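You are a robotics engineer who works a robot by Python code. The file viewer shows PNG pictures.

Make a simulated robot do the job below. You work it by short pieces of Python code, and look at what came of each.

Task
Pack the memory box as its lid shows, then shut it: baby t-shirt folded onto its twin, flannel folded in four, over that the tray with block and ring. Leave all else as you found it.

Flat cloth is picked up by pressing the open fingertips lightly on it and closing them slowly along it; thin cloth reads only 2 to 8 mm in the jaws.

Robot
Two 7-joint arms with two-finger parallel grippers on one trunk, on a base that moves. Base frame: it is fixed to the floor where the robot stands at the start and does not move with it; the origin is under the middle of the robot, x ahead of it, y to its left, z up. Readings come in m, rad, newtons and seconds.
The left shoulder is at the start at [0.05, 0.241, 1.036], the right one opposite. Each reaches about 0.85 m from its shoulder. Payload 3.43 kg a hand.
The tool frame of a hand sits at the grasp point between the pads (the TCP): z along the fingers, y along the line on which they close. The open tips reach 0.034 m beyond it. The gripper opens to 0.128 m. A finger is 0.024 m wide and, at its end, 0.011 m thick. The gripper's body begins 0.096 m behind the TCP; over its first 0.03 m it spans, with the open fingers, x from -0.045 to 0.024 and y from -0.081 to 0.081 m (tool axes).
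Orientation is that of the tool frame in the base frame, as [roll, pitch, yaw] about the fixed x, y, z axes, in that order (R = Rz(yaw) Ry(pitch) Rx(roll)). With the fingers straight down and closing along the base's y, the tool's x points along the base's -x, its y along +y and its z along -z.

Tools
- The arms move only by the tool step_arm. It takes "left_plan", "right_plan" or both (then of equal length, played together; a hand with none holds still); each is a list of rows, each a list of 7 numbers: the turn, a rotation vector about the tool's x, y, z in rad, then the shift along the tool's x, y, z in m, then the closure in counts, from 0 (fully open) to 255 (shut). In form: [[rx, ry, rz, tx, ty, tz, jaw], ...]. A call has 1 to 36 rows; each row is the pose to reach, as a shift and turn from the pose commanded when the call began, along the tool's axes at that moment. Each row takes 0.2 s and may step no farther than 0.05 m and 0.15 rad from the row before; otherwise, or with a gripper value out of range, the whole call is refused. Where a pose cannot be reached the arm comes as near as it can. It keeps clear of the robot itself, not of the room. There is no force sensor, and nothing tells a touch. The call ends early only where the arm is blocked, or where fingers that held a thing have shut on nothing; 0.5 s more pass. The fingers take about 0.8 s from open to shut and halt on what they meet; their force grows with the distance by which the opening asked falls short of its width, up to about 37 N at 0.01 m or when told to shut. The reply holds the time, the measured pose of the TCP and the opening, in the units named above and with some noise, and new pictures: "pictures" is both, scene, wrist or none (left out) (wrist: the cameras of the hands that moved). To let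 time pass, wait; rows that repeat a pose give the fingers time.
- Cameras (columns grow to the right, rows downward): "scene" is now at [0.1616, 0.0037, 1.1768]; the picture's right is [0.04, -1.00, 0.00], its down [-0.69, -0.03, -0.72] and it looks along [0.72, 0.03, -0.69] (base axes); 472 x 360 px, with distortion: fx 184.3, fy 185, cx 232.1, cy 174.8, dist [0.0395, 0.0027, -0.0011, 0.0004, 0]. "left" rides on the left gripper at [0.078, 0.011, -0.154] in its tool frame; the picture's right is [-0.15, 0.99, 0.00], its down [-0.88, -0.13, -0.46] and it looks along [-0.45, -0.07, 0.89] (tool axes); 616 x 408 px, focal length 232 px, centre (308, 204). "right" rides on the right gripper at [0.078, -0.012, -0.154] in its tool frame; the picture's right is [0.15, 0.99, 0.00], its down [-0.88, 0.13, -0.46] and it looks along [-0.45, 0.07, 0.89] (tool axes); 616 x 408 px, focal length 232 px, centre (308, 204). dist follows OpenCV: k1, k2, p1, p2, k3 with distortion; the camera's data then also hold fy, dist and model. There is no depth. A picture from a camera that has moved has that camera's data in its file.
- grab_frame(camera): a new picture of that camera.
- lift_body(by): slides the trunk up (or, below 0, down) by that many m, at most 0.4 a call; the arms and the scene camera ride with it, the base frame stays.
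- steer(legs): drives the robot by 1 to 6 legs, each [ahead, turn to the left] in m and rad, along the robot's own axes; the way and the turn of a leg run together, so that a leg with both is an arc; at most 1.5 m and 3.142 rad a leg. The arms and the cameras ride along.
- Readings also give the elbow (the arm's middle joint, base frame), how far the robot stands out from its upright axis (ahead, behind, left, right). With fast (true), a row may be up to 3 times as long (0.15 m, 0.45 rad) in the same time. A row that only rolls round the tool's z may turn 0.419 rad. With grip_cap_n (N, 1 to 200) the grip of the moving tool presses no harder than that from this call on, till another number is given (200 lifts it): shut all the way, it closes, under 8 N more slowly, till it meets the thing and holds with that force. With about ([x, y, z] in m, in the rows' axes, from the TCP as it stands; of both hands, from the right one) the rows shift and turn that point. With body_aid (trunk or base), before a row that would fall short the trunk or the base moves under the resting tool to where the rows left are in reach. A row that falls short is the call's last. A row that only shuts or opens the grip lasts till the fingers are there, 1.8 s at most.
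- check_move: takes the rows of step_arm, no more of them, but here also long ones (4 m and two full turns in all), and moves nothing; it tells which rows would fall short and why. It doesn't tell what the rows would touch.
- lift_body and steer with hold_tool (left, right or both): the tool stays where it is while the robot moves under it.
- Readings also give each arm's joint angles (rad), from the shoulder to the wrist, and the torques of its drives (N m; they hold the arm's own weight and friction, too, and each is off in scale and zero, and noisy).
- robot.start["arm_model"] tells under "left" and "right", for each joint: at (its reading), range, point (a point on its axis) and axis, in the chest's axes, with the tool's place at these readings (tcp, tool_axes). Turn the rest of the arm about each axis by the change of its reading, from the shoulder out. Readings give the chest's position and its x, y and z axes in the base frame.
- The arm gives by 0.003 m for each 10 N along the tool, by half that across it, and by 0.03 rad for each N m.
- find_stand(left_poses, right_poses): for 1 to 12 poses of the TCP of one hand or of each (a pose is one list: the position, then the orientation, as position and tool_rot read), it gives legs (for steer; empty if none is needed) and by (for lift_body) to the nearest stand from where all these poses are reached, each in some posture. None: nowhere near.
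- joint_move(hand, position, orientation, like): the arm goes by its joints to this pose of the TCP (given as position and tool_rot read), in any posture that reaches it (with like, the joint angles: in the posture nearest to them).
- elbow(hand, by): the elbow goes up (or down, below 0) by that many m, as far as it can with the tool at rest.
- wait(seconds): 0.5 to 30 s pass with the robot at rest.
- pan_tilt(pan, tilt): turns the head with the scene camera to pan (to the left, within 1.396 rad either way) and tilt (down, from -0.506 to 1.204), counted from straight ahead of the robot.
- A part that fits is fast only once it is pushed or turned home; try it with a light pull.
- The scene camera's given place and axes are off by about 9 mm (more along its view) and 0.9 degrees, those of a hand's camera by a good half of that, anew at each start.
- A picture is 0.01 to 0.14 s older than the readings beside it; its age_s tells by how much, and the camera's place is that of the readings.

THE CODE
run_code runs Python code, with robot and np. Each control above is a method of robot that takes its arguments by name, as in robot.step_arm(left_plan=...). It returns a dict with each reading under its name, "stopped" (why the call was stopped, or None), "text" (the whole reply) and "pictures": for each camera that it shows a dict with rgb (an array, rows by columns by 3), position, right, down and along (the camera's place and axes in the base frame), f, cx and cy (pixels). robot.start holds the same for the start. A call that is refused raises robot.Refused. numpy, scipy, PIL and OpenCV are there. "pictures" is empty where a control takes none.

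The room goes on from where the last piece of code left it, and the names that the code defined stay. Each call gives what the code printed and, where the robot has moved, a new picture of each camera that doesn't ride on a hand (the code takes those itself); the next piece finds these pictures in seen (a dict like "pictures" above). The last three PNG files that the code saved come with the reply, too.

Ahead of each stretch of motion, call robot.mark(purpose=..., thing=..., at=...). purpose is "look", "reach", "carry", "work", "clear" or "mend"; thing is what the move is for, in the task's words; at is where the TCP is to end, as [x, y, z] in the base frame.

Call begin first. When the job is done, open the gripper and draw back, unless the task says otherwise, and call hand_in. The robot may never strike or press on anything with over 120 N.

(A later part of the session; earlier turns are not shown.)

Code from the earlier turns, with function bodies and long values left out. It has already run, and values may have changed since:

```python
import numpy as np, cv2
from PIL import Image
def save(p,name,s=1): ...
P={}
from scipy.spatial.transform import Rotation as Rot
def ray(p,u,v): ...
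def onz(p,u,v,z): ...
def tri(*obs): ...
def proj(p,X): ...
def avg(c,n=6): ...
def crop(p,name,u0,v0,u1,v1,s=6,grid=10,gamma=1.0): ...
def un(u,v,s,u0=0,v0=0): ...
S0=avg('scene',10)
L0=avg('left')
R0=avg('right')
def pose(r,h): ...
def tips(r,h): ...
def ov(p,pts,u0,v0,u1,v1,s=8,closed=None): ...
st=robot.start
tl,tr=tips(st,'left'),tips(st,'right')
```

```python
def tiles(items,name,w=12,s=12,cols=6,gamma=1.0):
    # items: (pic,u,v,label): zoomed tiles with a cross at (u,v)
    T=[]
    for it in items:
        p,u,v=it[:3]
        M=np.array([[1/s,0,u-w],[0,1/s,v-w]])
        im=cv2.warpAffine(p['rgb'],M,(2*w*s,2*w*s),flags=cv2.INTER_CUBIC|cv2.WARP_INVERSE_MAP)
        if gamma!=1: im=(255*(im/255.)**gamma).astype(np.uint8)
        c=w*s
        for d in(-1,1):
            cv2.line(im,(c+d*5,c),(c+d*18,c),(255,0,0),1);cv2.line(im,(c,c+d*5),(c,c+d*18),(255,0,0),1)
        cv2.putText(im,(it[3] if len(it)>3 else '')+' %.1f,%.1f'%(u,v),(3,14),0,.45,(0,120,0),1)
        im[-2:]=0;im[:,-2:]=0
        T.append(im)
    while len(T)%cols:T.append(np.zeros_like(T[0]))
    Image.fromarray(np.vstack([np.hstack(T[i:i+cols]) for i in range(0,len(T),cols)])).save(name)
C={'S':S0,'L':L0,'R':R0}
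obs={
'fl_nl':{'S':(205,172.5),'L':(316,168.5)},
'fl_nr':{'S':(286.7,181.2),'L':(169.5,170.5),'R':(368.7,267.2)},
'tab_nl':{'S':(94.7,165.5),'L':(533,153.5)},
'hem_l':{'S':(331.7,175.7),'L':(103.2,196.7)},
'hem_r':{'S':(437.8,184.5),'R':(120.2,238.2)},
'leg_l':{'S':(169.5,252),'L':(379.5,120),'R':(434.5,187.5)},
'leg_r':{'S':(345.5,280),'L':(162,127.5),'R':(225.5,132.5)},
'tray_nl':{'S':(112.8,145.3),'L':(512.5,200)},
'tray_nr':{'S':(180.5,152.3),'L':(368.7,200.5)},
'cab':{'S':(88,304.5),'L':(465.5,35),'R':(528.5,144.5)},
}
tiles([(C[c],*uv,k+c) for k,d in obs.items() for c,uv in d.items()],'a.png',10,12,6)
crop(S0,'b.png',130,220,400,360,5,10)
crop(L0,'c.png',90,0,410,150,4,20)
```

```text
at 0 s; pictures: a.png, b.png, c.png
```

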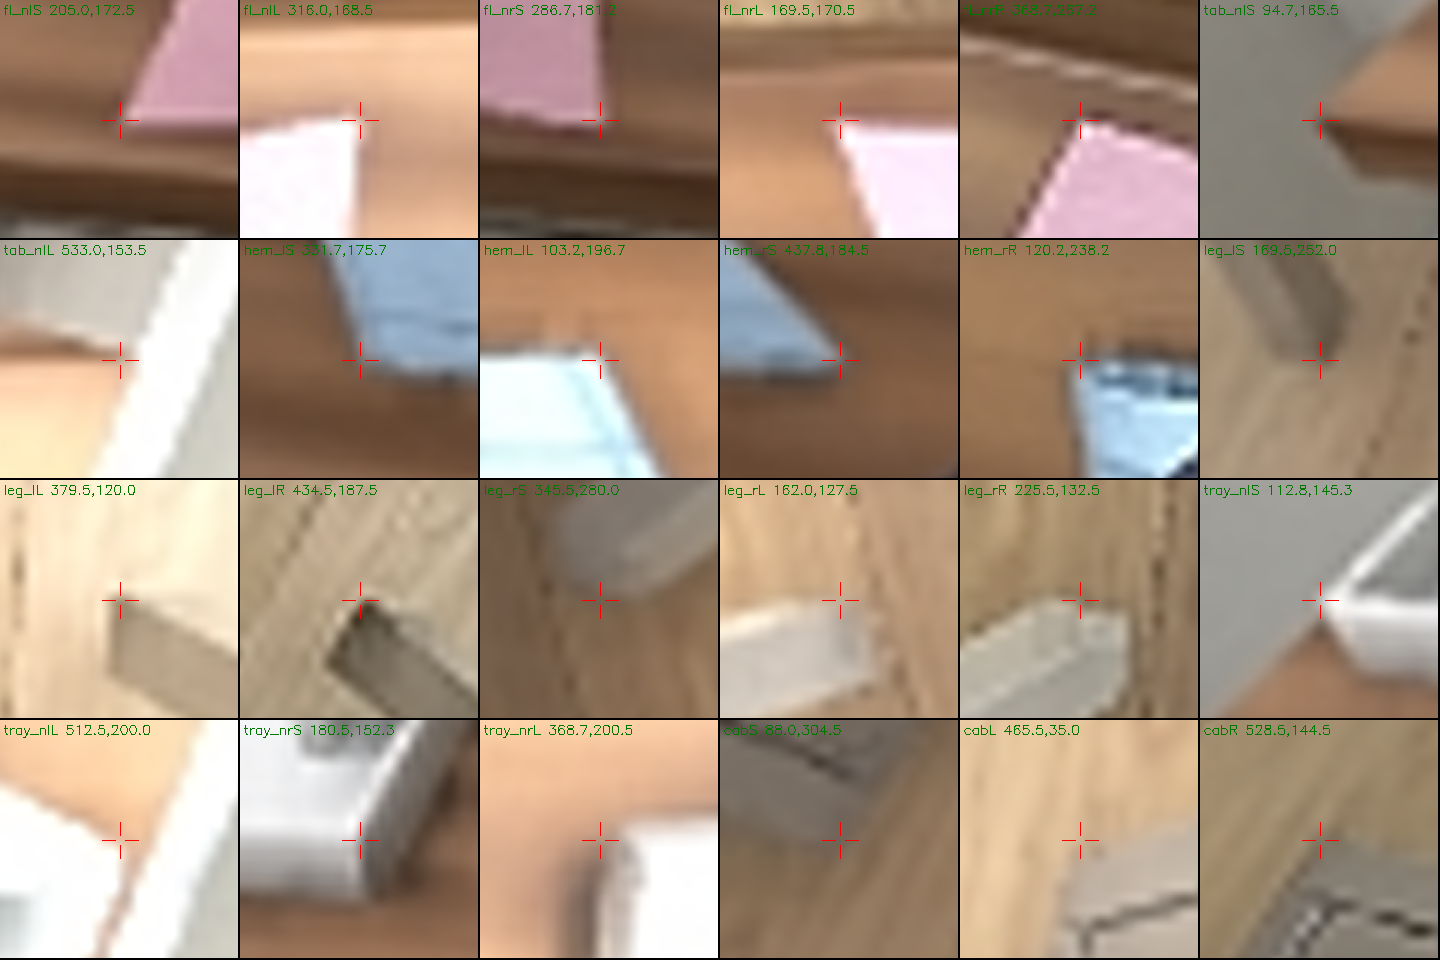

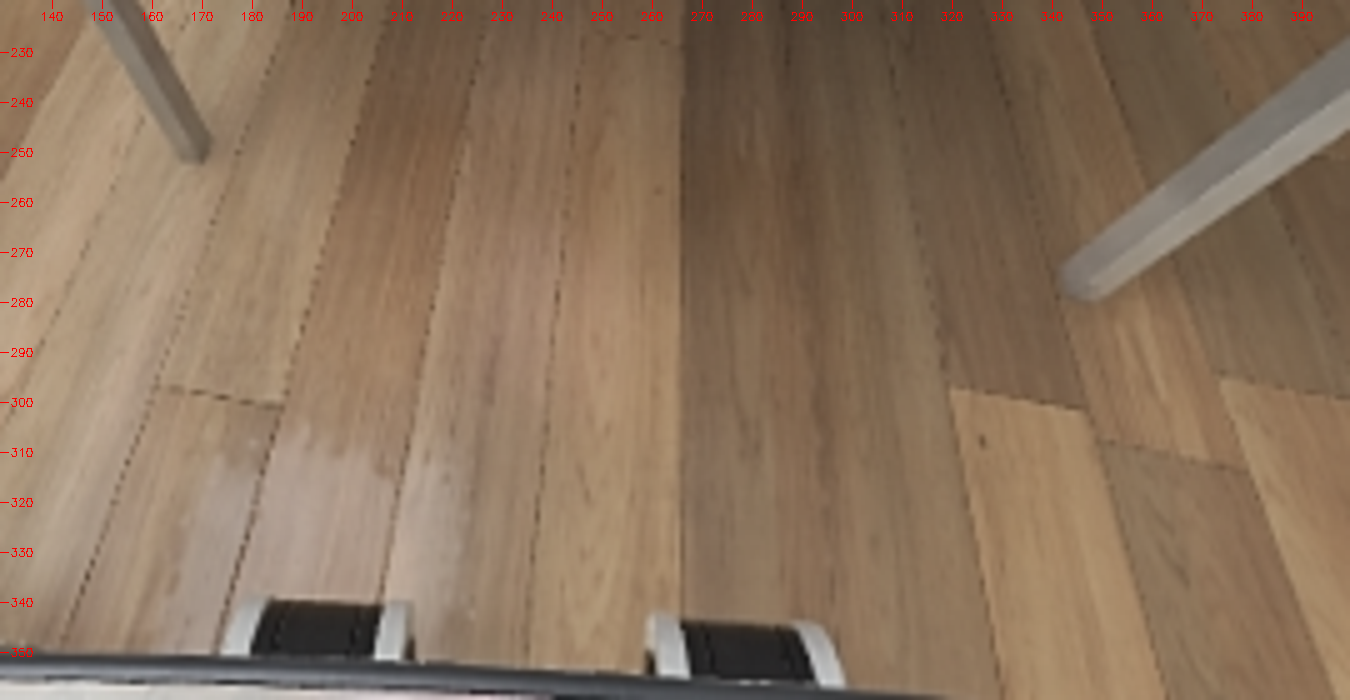

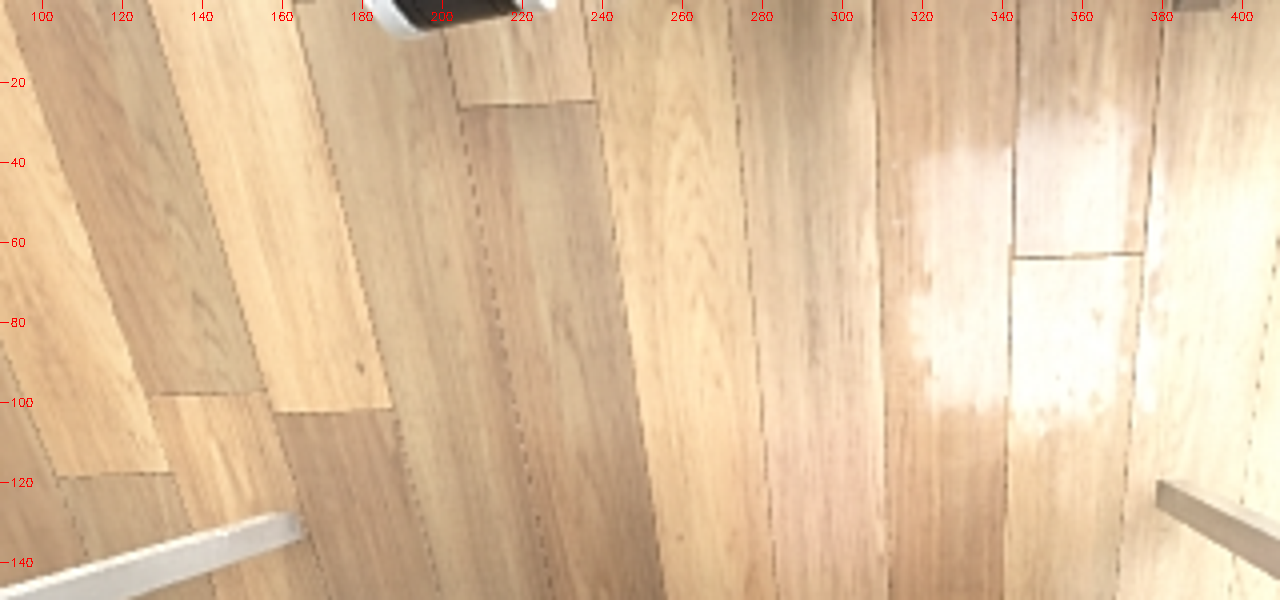

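```python
from scipy.optimize import least_squares
def corr(p,x):
    A=np.stack([p['right'],p['down'],p['along']],1)
    U,_,Vt=np.linalg.svd(A);A=U@Vt
    q=dict(p);q['position']=np.array(p['position'])+A@x[:3]
    B=A@Rot.from_rotvec(x[3:]).as_matrix()
    q['right'],q['down'],q['along']=B.T
    return q
# observations: name -> list of (camkey, pic, u, v); zc: name-> 'floor'/'table'/('table',dz)
OBS={};ZC={};FIX=[]
def add(n,cam,p,u,v,z=None):
    OBS.setdefault(n,[]).append((cam,p,u,v))
    if z is not None: ZC[n]=z
ob={
'fl_nl':({'S':(205,172.8),'L':(315.8,168.3)},0.002),
'fl_nr':({'S':(286.9,181.6),'L':(169.2,170.8),'R':(368.7,267.1)},0.002),
'tab_nl':({'S':(94.7,165.5),'L':(533.5,153.5)},0.0),
'hem_l':({'S':(331.9,176),'L':(103,196.3)},0.003),
'hem_r':({'S':(438,185.3),'R':(119.6,238.4)},0.003),
'leg_l':({'S':(170,252.2),'L':(379,119.6),'R':(435,187.3)},'floor'),
'cab':({'S':(88.5,305.3),'L':(465.7,35.5),'R':(528.5,144.2)},'floor'),
'f1':({'S':(160.5,296.3),'L':(375,62.8),'R':(450.6,140.9)},'floor'),
'f2':({'S':(185.8,300.5),'L':(342.7,63.7),'R':(424.3,133)},'floor'),
'f3':({'S':(319.4,297.2),'L':(187.3,101.2),'R':(265.3,117.7)},'floor'),
'f4':({'S':(346.3,301.5),'L':(157.7,102.3),'R':(235.7,111.5)},'floor'),
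'f5':({'S':(373.3,295.0),'L':(132.3,117.2),'R':(200.7,113.7)},'floor'),
}
for n,(d,z) in ob.items():
    for c,uv in d.items(): add(n,c,C[c],*uv,z)
def fix(cam,p,r,h,sx,sy,u,v):
    pp,R=pose(r,h);FIX.append((cam,p,pp,R,sx,sy*r[h+'_finger_gap']/2,u,v))
for a in [(1,-1,231.3,180.8),(-1,-1,238.5,204),(1,1,383.7,159.6),(-1,1,383.7,185.2)]: fix('L',L0,st,'left',*a)
for a in [(1,-1,237.7,169.8),(-1,-1,237.7,193.5),(1,1,381.9,190.1),(-1,1,374.5,212)]: fix('R',R0,st,'right',*a)
for a in [(1,1,163.2,129.4),(-1,1,166.4,123.8),(1,-1,223.8,130.8)]: fix('S',S0,st,'left',*a)
for a in [(1,1,356.8,216.6),(1,-1,438,219.8),(-1,-1,428,208.6)]: fix('S',S0,st,'right',*a)
CAL={'S':np.zeros(6),'L':np.zeros(6),'R':np.zeros(6)}
def BA(verbose=True,zt0=None):
    global CAL,ZT,PTS
    names=list(OBS)
    X0=[]
    for n in names:
        o=[(corr(p,CAL[c]),u,v) for c,p,u,v in OBS[n]]
        X0.append(tri(*o)[0] if len(o)>1 else onz(*o[0],0.8))
    x0=np.concatenate([CAL['S'],CAL['L'],CAL['R'],[0.8,0.0115,0.034],np.ravel(X0)])
    def f(x,show=False):
        cal={'S':x[:6],'L':x[6:12],'R':x[12:18]};zt,w,tz=x[18:21];X=x[21:].reshape(-1,3);r=[];cache={}
        def cp(c,p):
            if id(p) not in cache: cache[id(p)]=corr(p,cal[c])
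            return cache[id(p)]
        for n,Xi in zip(names,X):
            for c,p,u,v in OBS[n]:
                e=proj(cp(c,p),Xi)[0]-(u,v);r+=list(e/.5)
                if show and np.abs(e).max()>.8:print(n,c,e)
            if n in ZC: r.append((Xi[2]-(0 if ZC[n]=='floor' else zt+ZC[n]))/.001)
        for c,p,pp,R,sx,y,u,v in FIX:
            e=proj(cp(c,p),pp+R@np.array([sx*w,y,tz]))[0]-(u,v);r+=list(e/.7)
            if show and np.abs(e).max()>.8:print('fix',c,e)
        for c,(a,b) in {'S':(.006,.01),'L':(.0035,.006),'R':(.0035,.006)}.items():
            r+=list(cal[c][:3]/a)+list(cal[c][3:]/b)
        r+=[(w-.012)/.001,(tz-.034)/.0005]
        if zt0: r.append((zt-zt0)/.0005)
        return np.array(r)
    s=least_squares(f,x0,loss='soft_l1',f_scale=2,x_scale=0.01)
    x=s.x;CAL={'S':x[:6],'L':x[6:12],'R':x[12:18]};ZT=x[18];PTS=dict(zip(names,x[21:].reshape(-1,3)))
    cov=np.linalg.inv(s.jac.T@s.jac)
    if verbose:
        f(x,True);print(CAL,x[18:21],'sd zt',cov[18,18]**.5,'cost',s.cost)
BA();print(PTS)
```

```text
f4 R [-0.3886 -1.0842]
{'S': array([-0.0032,  0.0085, -0.015 , -0.0228,  0.0007,  0.0047]), 'L': array([ 0.0008, -0.0002,  0.0039, -0.0077, -0.0018, -0.0048]), 'R': array([-0.0026, -0.0026, -0.0059,  0.0052,  0.0036, -0.0032])} [0.7785 0.0114 0.034 ] sd zt 0.0013964189023458538 cost 23.349880023105506
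{'fl_nl': array([0.551 , 0.1067, 0.7806]), 'fl_nr': array([ 0.5206, -0.1404,  0.7807]), 'tab_nl': array([0.5766, 0.4626, 0.7783]), 'hem_l': array([ 0.5488, -0.2776,  0.7816]), 'hem_r': array([ 0.5222, -0.5481,  0.7814]), 'leg_l': array([0.6207, 0.4195, 0.0001]), 'cab': array([ 0.346,  0.765, -0.   ]), 'f1': array([ 0.3881,  0.4018, -0.0001]), 'f2': array([0.3723, 0.2656, 0.0001]), 'f3': array([ 0.4167, -0.4496, -0.0001]), 'f4': array([ 0.4055, -0.5821,  0.0003]), 'f5': array([ 0.4439, -0.7327, -0.0001])}
at 0 s; pictures: none, as the robot has not moved
```

```python
def K(p,c): return corr(p,CAL[c])
def top(p,z,x0,x1,y0,y1,name=None,res=0.001,gamma=1.0,step=0.05):
    # top view: up = +x, left = +y
    xs=np.arange(x1,x0,-res);ys=np.arange(y1,y0,-res)
    X,Y=np.meshgrid(xs,ys,indexing='ij')
    Pts=np.stack([X.ravel(),Y.ravel(),np.full(X.size,z)],1)
    uv=proj(p,Pts);uv[(Pts-p['position'])@p['along']<0.02]=-100
    uv=uv.astype(np.float32).reshape(*X.shape,2)
    im=cv2.remap(p['rgb'],uv[...,0],uv[...,1],cv2.INTER_CUBIC)
    if gamma!=1: im=(255*(im/255.)**gamma).astype(np.uint8)
    if step:
      for x in np.arange(np.ceil(x0/step)*step,x1,step):
        r=int(round((x1-x)/res));cv2.putText(im,'%.2f'%x,(2,r+4),0,.4,(255,0,0),1)
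        for y in np.arange(np.ceil(y0/step)*step,y1,step):
            c=int(round((y1-y)/res));cv2.drawMarker(im,(c,r),(0,90,0),cv2.MARKER_CROSS,5,1)
      for y in np.arange(np.ceil(y0/step)*step,y1,step):
        c=int(round((y1-y)/res));cv2.putText(im,'%.2f'%y,(c-18,12),0,.4,(255,0,0),1)
    if name: Image.fromarray(im).save(name)
    return im
S=K(S0,'S')
top(S,ZT,0.4,1.15,-0.8,0.55,'a.png')
for n,uv in dict(box_bl=(187,126.3),box_br=(290.5,133.3),tab_fl=(164,94),tab_fr=(392.5,105.3),blk=(332,114),ring=(178,102.5)).items(): print(n,onz(S,*uv,ZT))
def hgt(p,xy,u,v):
    o,d=ray(p,u,v);t=np.dot(np.array(xy)-o[:2],d[:2])/np.dot(d[:2],d[:2]);return o+t*d
print(hgt(S,onz(S,187,126.3,ZT)[:2],182.5,103),hgt(S,onz(S,290.5,133.3,ZT)[:2],296,110))
print('knee',tri((S,276,344),(K(R0,'R'),368,69)),tri((S,194,339.5),(K(R0,'R'),463,86)))
print(onz(K(R0,'R'),46,193,ZT))
```

```text
box_bl [0.8267 0.2202 0.7785]
box_br [ 0.7866 -0.2001  0.7785]
tab_fl [1.1486 0.4107 0.7785]
tab_fr [ 1.028  -0.7078  0.7785]
blk [ 0.9466 -0.4115  0.7785]
ring [1.0494 0.3114 0.7785]
[0.8269 0.2196 0.876 ] [ 0.7872 -0.1983  0.8733]
knee (array([ 0.1996, -0.1308,  0.3639]), array([0.0006, 0.0006])) (array([0.1998, 0.1333, 0.3757]), array([0., 0.]))
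[ 0.4573 -0.6389  0.7785]
at 0 s; pictures: a.png
```

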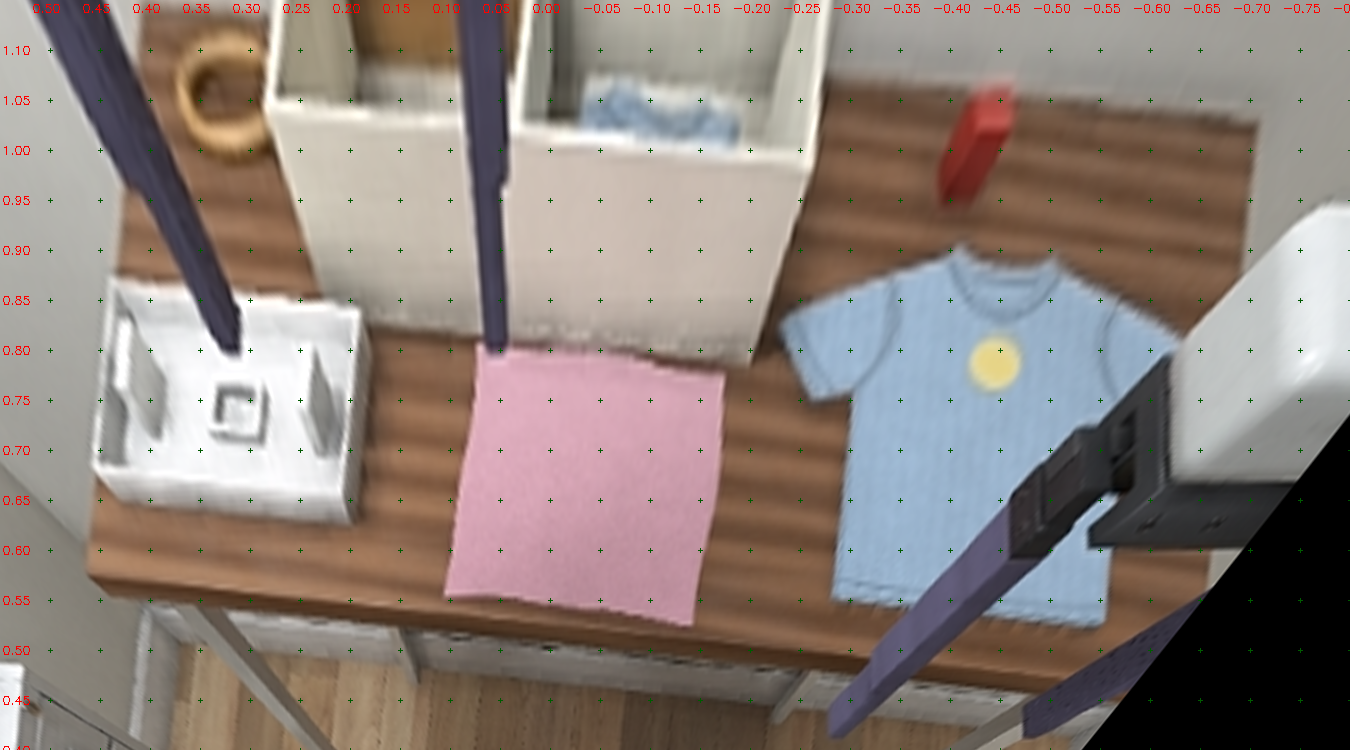

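```python
import time
a=top(K(R0,'R'),0,-0.6,1.6,-2.0,1.2,None,0.0025,step=0.2)
b=top(S,0,-0.6,1.6,-2.0,1.2,None,0.0025,step=0.2)
Image.fromarray(a).save('a.png');Image.fromarray(b).save('b.png')
AM=robot.start['arm_model']
def fk(h,q,allp=False):
    m=AM[h];T=np.eye(4);pts=[];axs=[]
    for i in range(7):
        ax=np.array(m['axis'][i]);ax=ax/np.linalg.norm(ax);p=np.array(m['point'][i])
        pts.append(T[:3,:3]@p+T[:3,3]);axs.append(T[:3,:3]@ax)
        R=Rot.from_rotvec(ax*(q[i]-m['at'][i])).as_matrix()
        M=np.eye(4);M[:3,:3]=R;M[:3,3]=p-R@p;T=T@M
    p=T[:3,:3]@np.array(m['tcp'])+T[:3,3];R=T[:3,:3]@np.array(m['tool_axes']).T
    return (p,R,np.array(pts),np.array(axs)) if allp else (p,R)
for h in('left','right'):
    best=0
    for e in np.linspace(.035,2.51,100):
        q=np.array(AM[h]['at']);q[3]=e;pts=fk(h,q,True)[2];d=np.linalg.norm(pts[5]-pts[1])
        if d>best:best=d;be=e
    print(h,best,be,d)
```

```text
left 0.6113093410749852 0.135 0.22768195956001583
right 0.6112978517578914 0.135 0.22768483829567354
at 0 s; pictures: a.png, b.png
```

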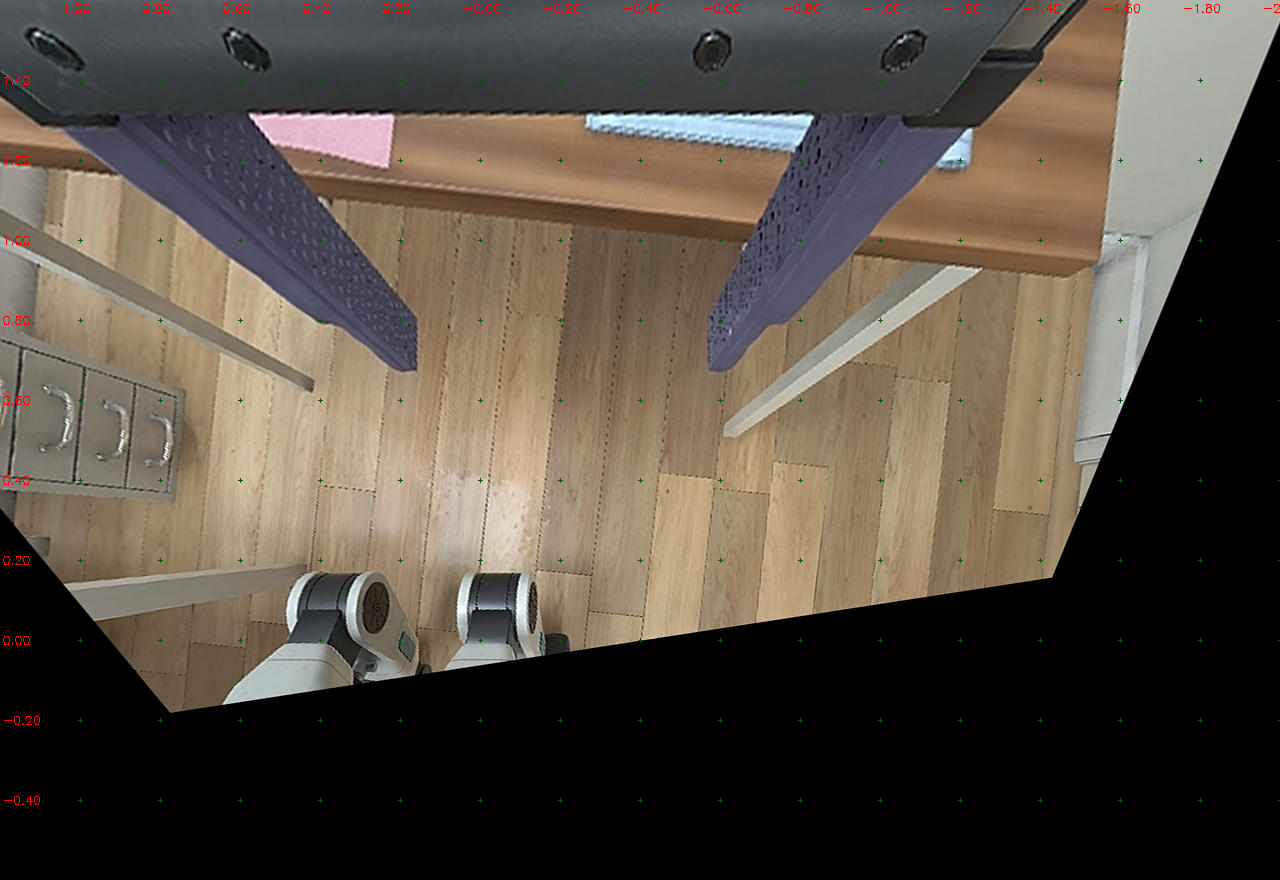

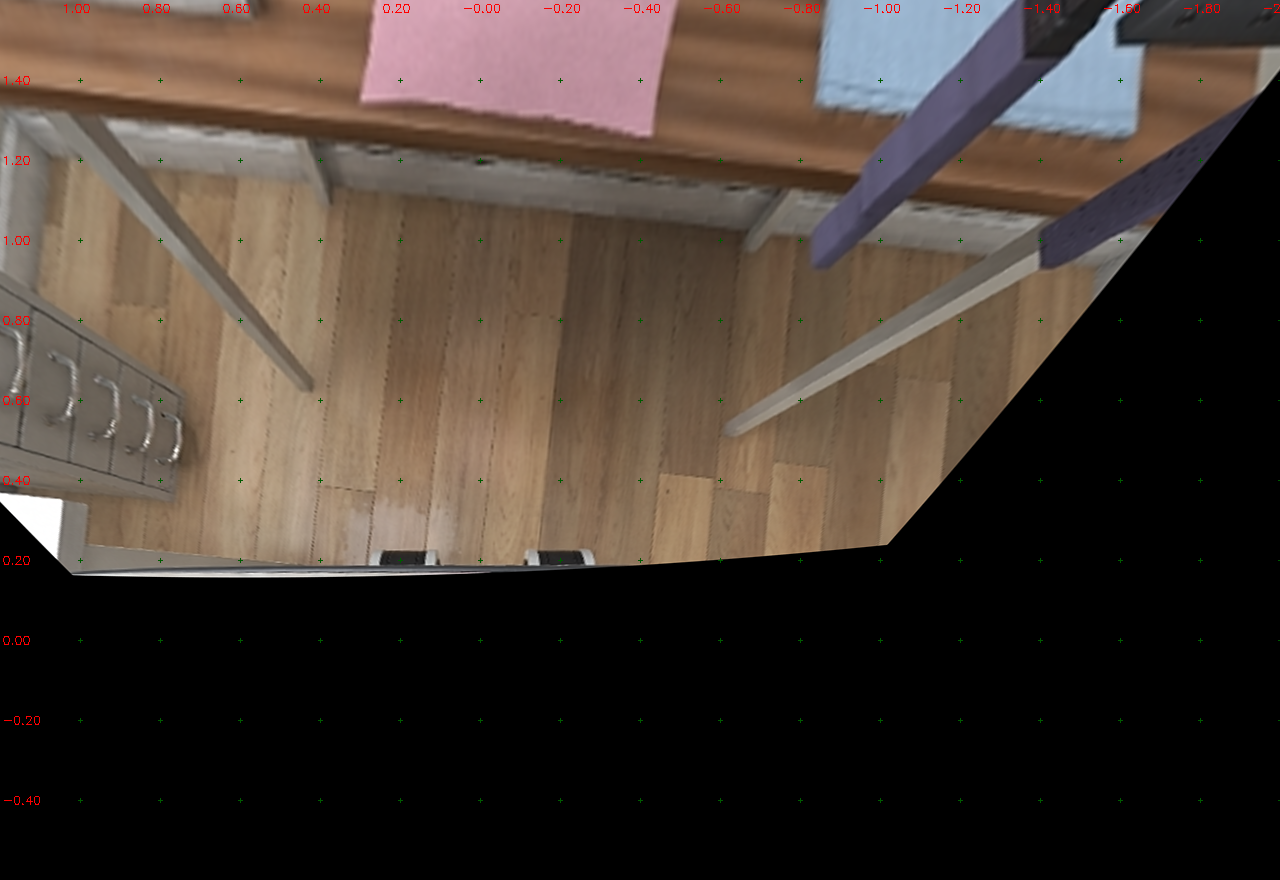

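```python
robot.mark(purpose="look",thing="floor beside the table, on the way to the baby t-shirt",at=list(st['right_position']))
r=robot.pan_tilt(pan=-1.0,tilt=0.761)
S1=avg('scene',6);save(S1,'a.png',3);print(r['text'])
```

```text
time_s: 1.7
left_position: [0.4978, 0.1019, 1.0049]
left_tool_rot: [-3.14, -0.002, -3.142]
left_finger_gap: 0.1281
left_joint angles: [2.131, 0.344, -1.784, 1.288, 2.079, -1.705, 0.922]
left_joint torques: [12.95, 0.38, 5.07, -2.65, -0.03, -0.02, -0.04]
left_elbow: [0.305, 0.327, 1.191]
right_position: [0.3471, -0.271, 0.9283]
right_tool_rot: [3.142, 0.002, -3.142]
right_finger_gap: 0.1281
right_joint angles: [2.147, 1.134, -1.763, 2.154, -1.189, 1.714, -2.119]
right_joint torques: [8.38, -4.63, 5.12, -3.14, 0.06, 0.16, 0.07]
right_elbow: [0.177, -0.5141, 1.114]
trunk travel left (down, up): [-0.207, 0.194]
robot x, y, heading: [0.0001, -0.0003, 0.003]
stands out: [0.55, 0.28, 0.4, 0.58]
chest position: [0.0, 0.0, 1.0359]
chest axes: [[1.0, 0.0, 0.0], [0.0, 1.0, 0.0], [0.0, 0.0, 1.0]]
head pan, tilt: [-1.002, 0.761]
at 2 s; pictures: scene, a.png
```

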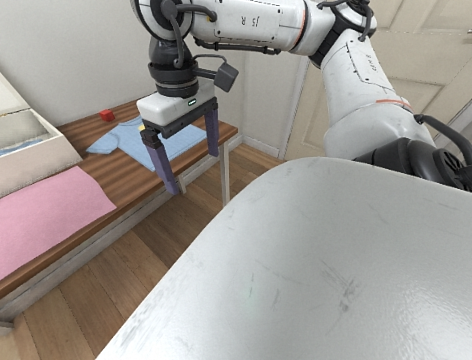

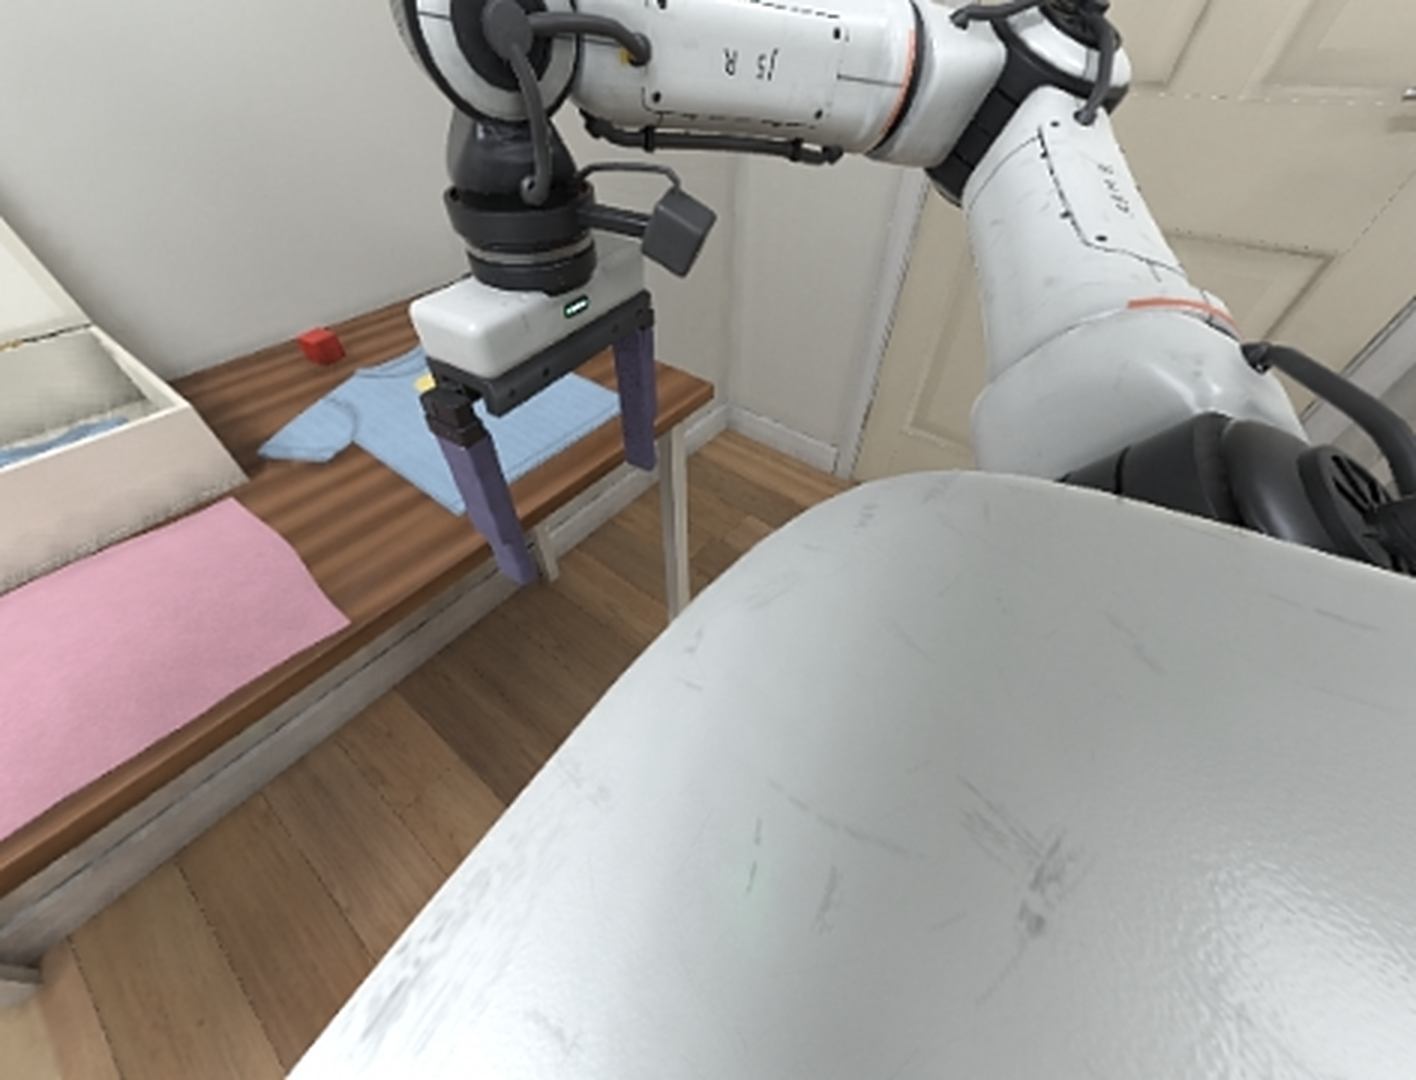

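```python
TH=-0.107
RT=Rot.from_euler('z',TH).as_matrix()
def W(a,b,z=None):  # table frame -> base frame
    return RT@np.array([a,b,ZT if z is None else z])
def Tb(p): return np.array(p)@RT
def sim(legs,s):
    x,y,h=s
    for d,t in legs:
        c=d*(np.sinc(t/2/np.pi));x+=c*np.cos(h+t/2);y+=c*np.sin(h+t/2);h+=t
    return np.array([x,y,h])
s0=r['robot x, y, heading'];g=np.r_[W(0.28,-0.32)[:2],TH]
def mk(v): return [[0.0,v[0]],[v[1],0.0],[0.18,v[2]]]
v=least_squares(lambda v:sim(mk(v),s0)-g,[-1.2,.3,1.1]).x
legs=[[float(a),float(b)] for a,b in mk(v)];print(legs,g)
robot.mark(purpose="reach",thing="baby t-shirt",at=list(W(0.75,-0.35,0.95)))
r=robot.steer(legs=legs);print(r['text'])
r=robot.pan_tilt(pan=0.1,tilt=0.761)
S2=avg('scene',8);L2=avg('left');R2=avg('right');r2=r
save(S2,'a.png',3);save(L2,'b.png',2);save(R2,'c.png',2)
```

```text
[[0.0, -1.166992947644378], [0.26767879683395057, 0.0], [0.18, 1.0569929476443782]] [ 0.2442 -0.3481 -0.107 ]
time_s: 9.3
left_position: [0.7452, -0.2991, 1.0048]
left_tool_rot: [-3.14, -0.002, 3.037]
left_finger_gap: 0.1281
left_joint angles: [2.128, 0.344, -1.782, 1.286, 2.077, -1.707, 0.922]
left_joint torques: [12.98, -0.09, 4.98, -2.71, -0.18, -0.07, 0.01]
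left_elbow: [0.578, -0.055, 1.19]
right_position: [0.556, -0.6544, 0.9282]
right_tool_rot: [-3.142, 0.002, 3.037]
right_finger_gap: 0.1281
right_joint angles: [2.143, 1.136, -1.759, 2.154, -1.19, 1.717, -2.119]
right_joint torques: [8.85, -4.08, 5.0, -2.77, 0.01, 0.07, 0.04]
right_elbow: [0.361, -0.878, 1.113]
trunk travel left (down, up): [-0.207, 0.194]
robot x, y, heading: [0.2389, -0.3473, -0.105]
stands out: [0.55, 0.28, 0.4, 0.58]
chest position: [0.2393, -0.3482, 1.0359]
chest axes: [[0.9945, -0.1044, 0.0003], [0.1044, 0.9945, 0.0003], [-0.0003, -0.0003, 1.0]]
head pan, tilt: [-1.002, 0.761]
at 11 s; pictures: scene, a.png, b.png, c.png
```

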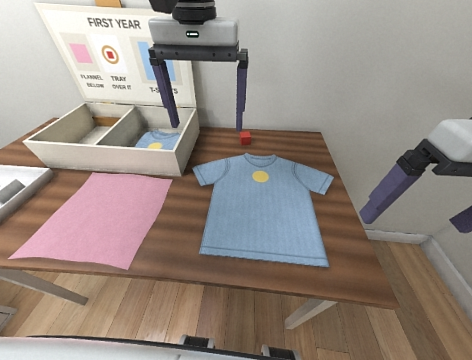

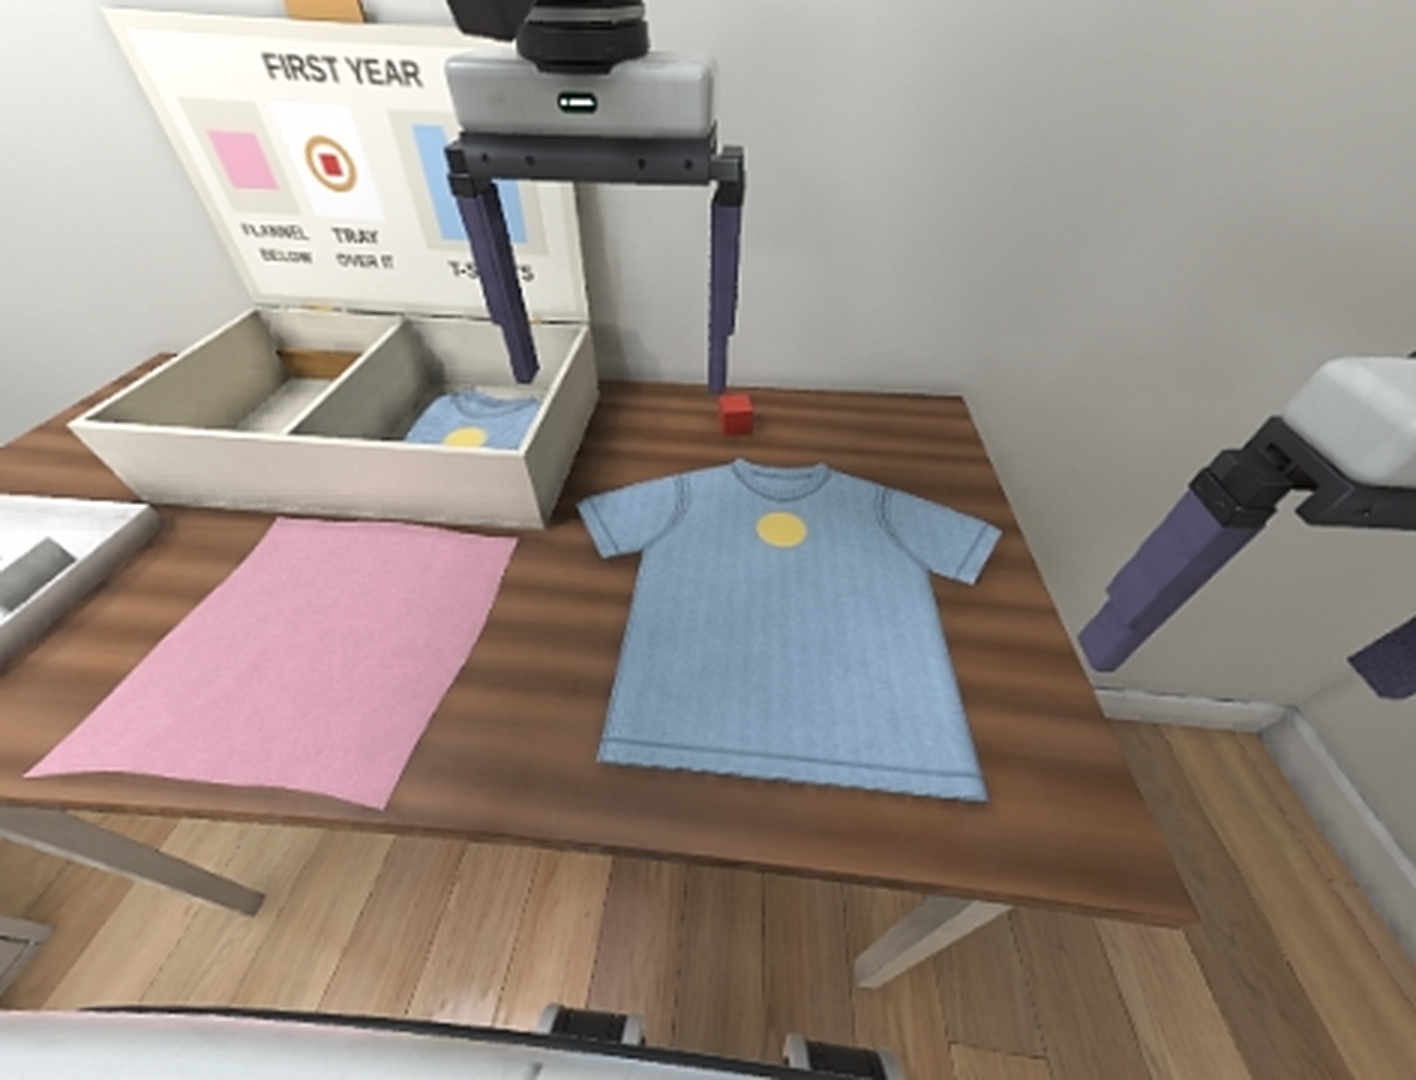

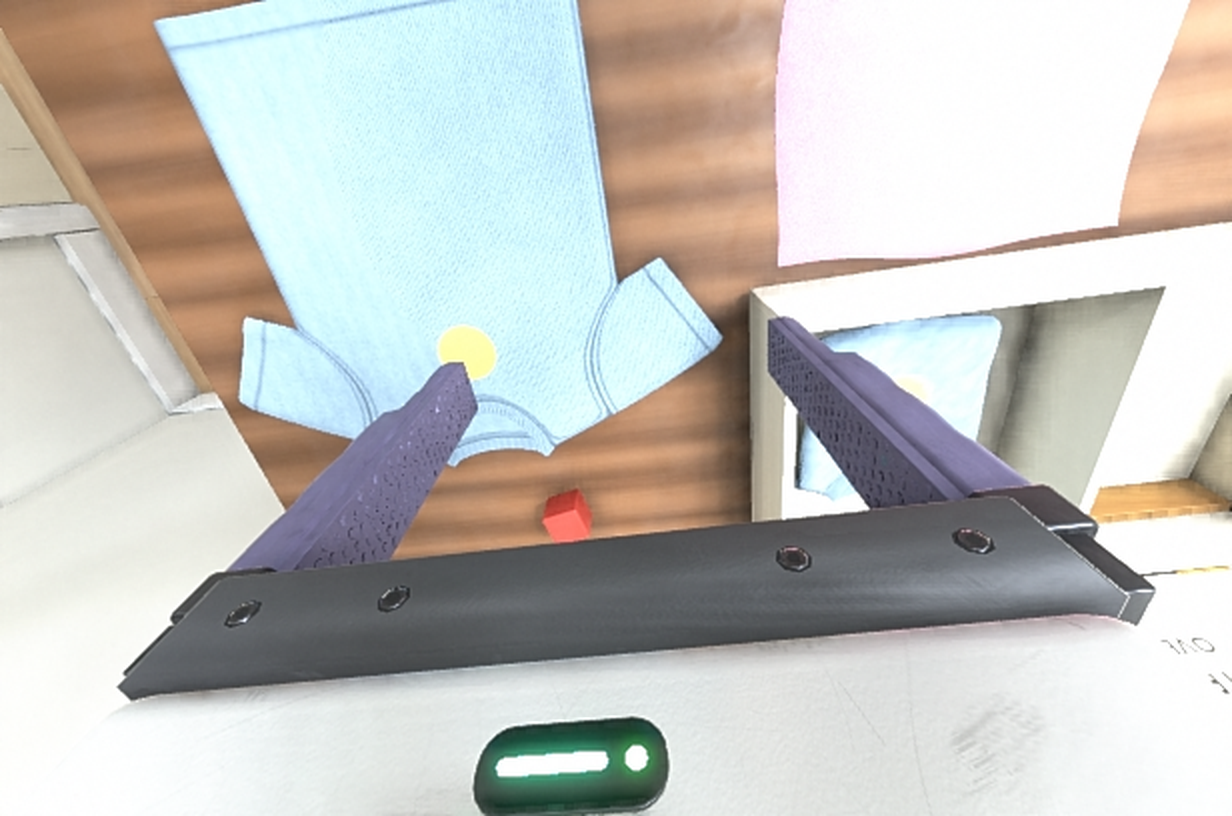

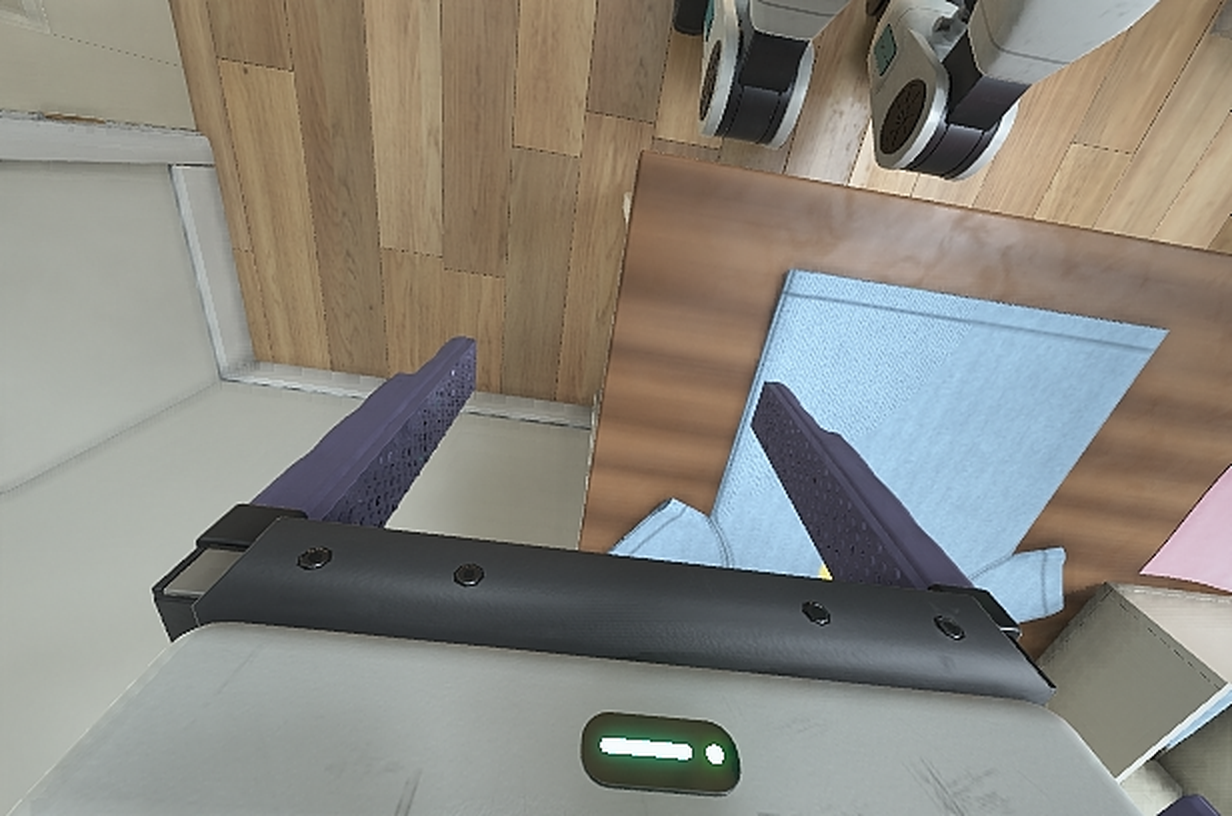

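```python
C2={'S':S2,'L':L2,'R':R2}
ob2={
'hem_l':{'S':(198.7,252.7),'R':(584,164.5)},
'hem_r':{'S':(329,266.7),'L':(77,10),'R':(395,134)},
'slL_tip':{'S':(192,167.3),'L':(361,168.5),'R':(531,306)},
'slL_low':{'S':(201,185.7),'L':(329.5,128),'R':(532,273.3)},
'slR_tip':{'S':(333.7,177),'L':(119.5,201)},
'slR_low':{'S':(325,194.3),'L':(122,158),'R':(336,248.7)},
'fl_fr':{'S':(172.3,179),'L':(389,132.7),'R':(569.3,287)},
'fl_fl':{'S':(91.5,172.3),'L':(559.5,112)},
'fl_nr':{'S':(127.7,269.5)},
'fl_nl':{'S':(7.3,258.3)},
'tab_nr':{'S':(399.5,305.5),'R':(320,75.3)},
'box_tr':{'S':(175,152),'L':(381,149),'R':(613,343)},
'box_br':{'S':(181,175.5),'L':(375,145),'R':(554,291.5)},
}
tiles([(C2[c],*uv,k+c) for k,d in ob2.items() for c,uv in d.items()],'a.png',10,12,6)
crop(S2,'b.png',10,70,210,190,7)
crop(L2,'c.png',360,110,616,290,5,gamma=2)
```

```text
at 11 s; pictures: a.png, b.png, c.png
```

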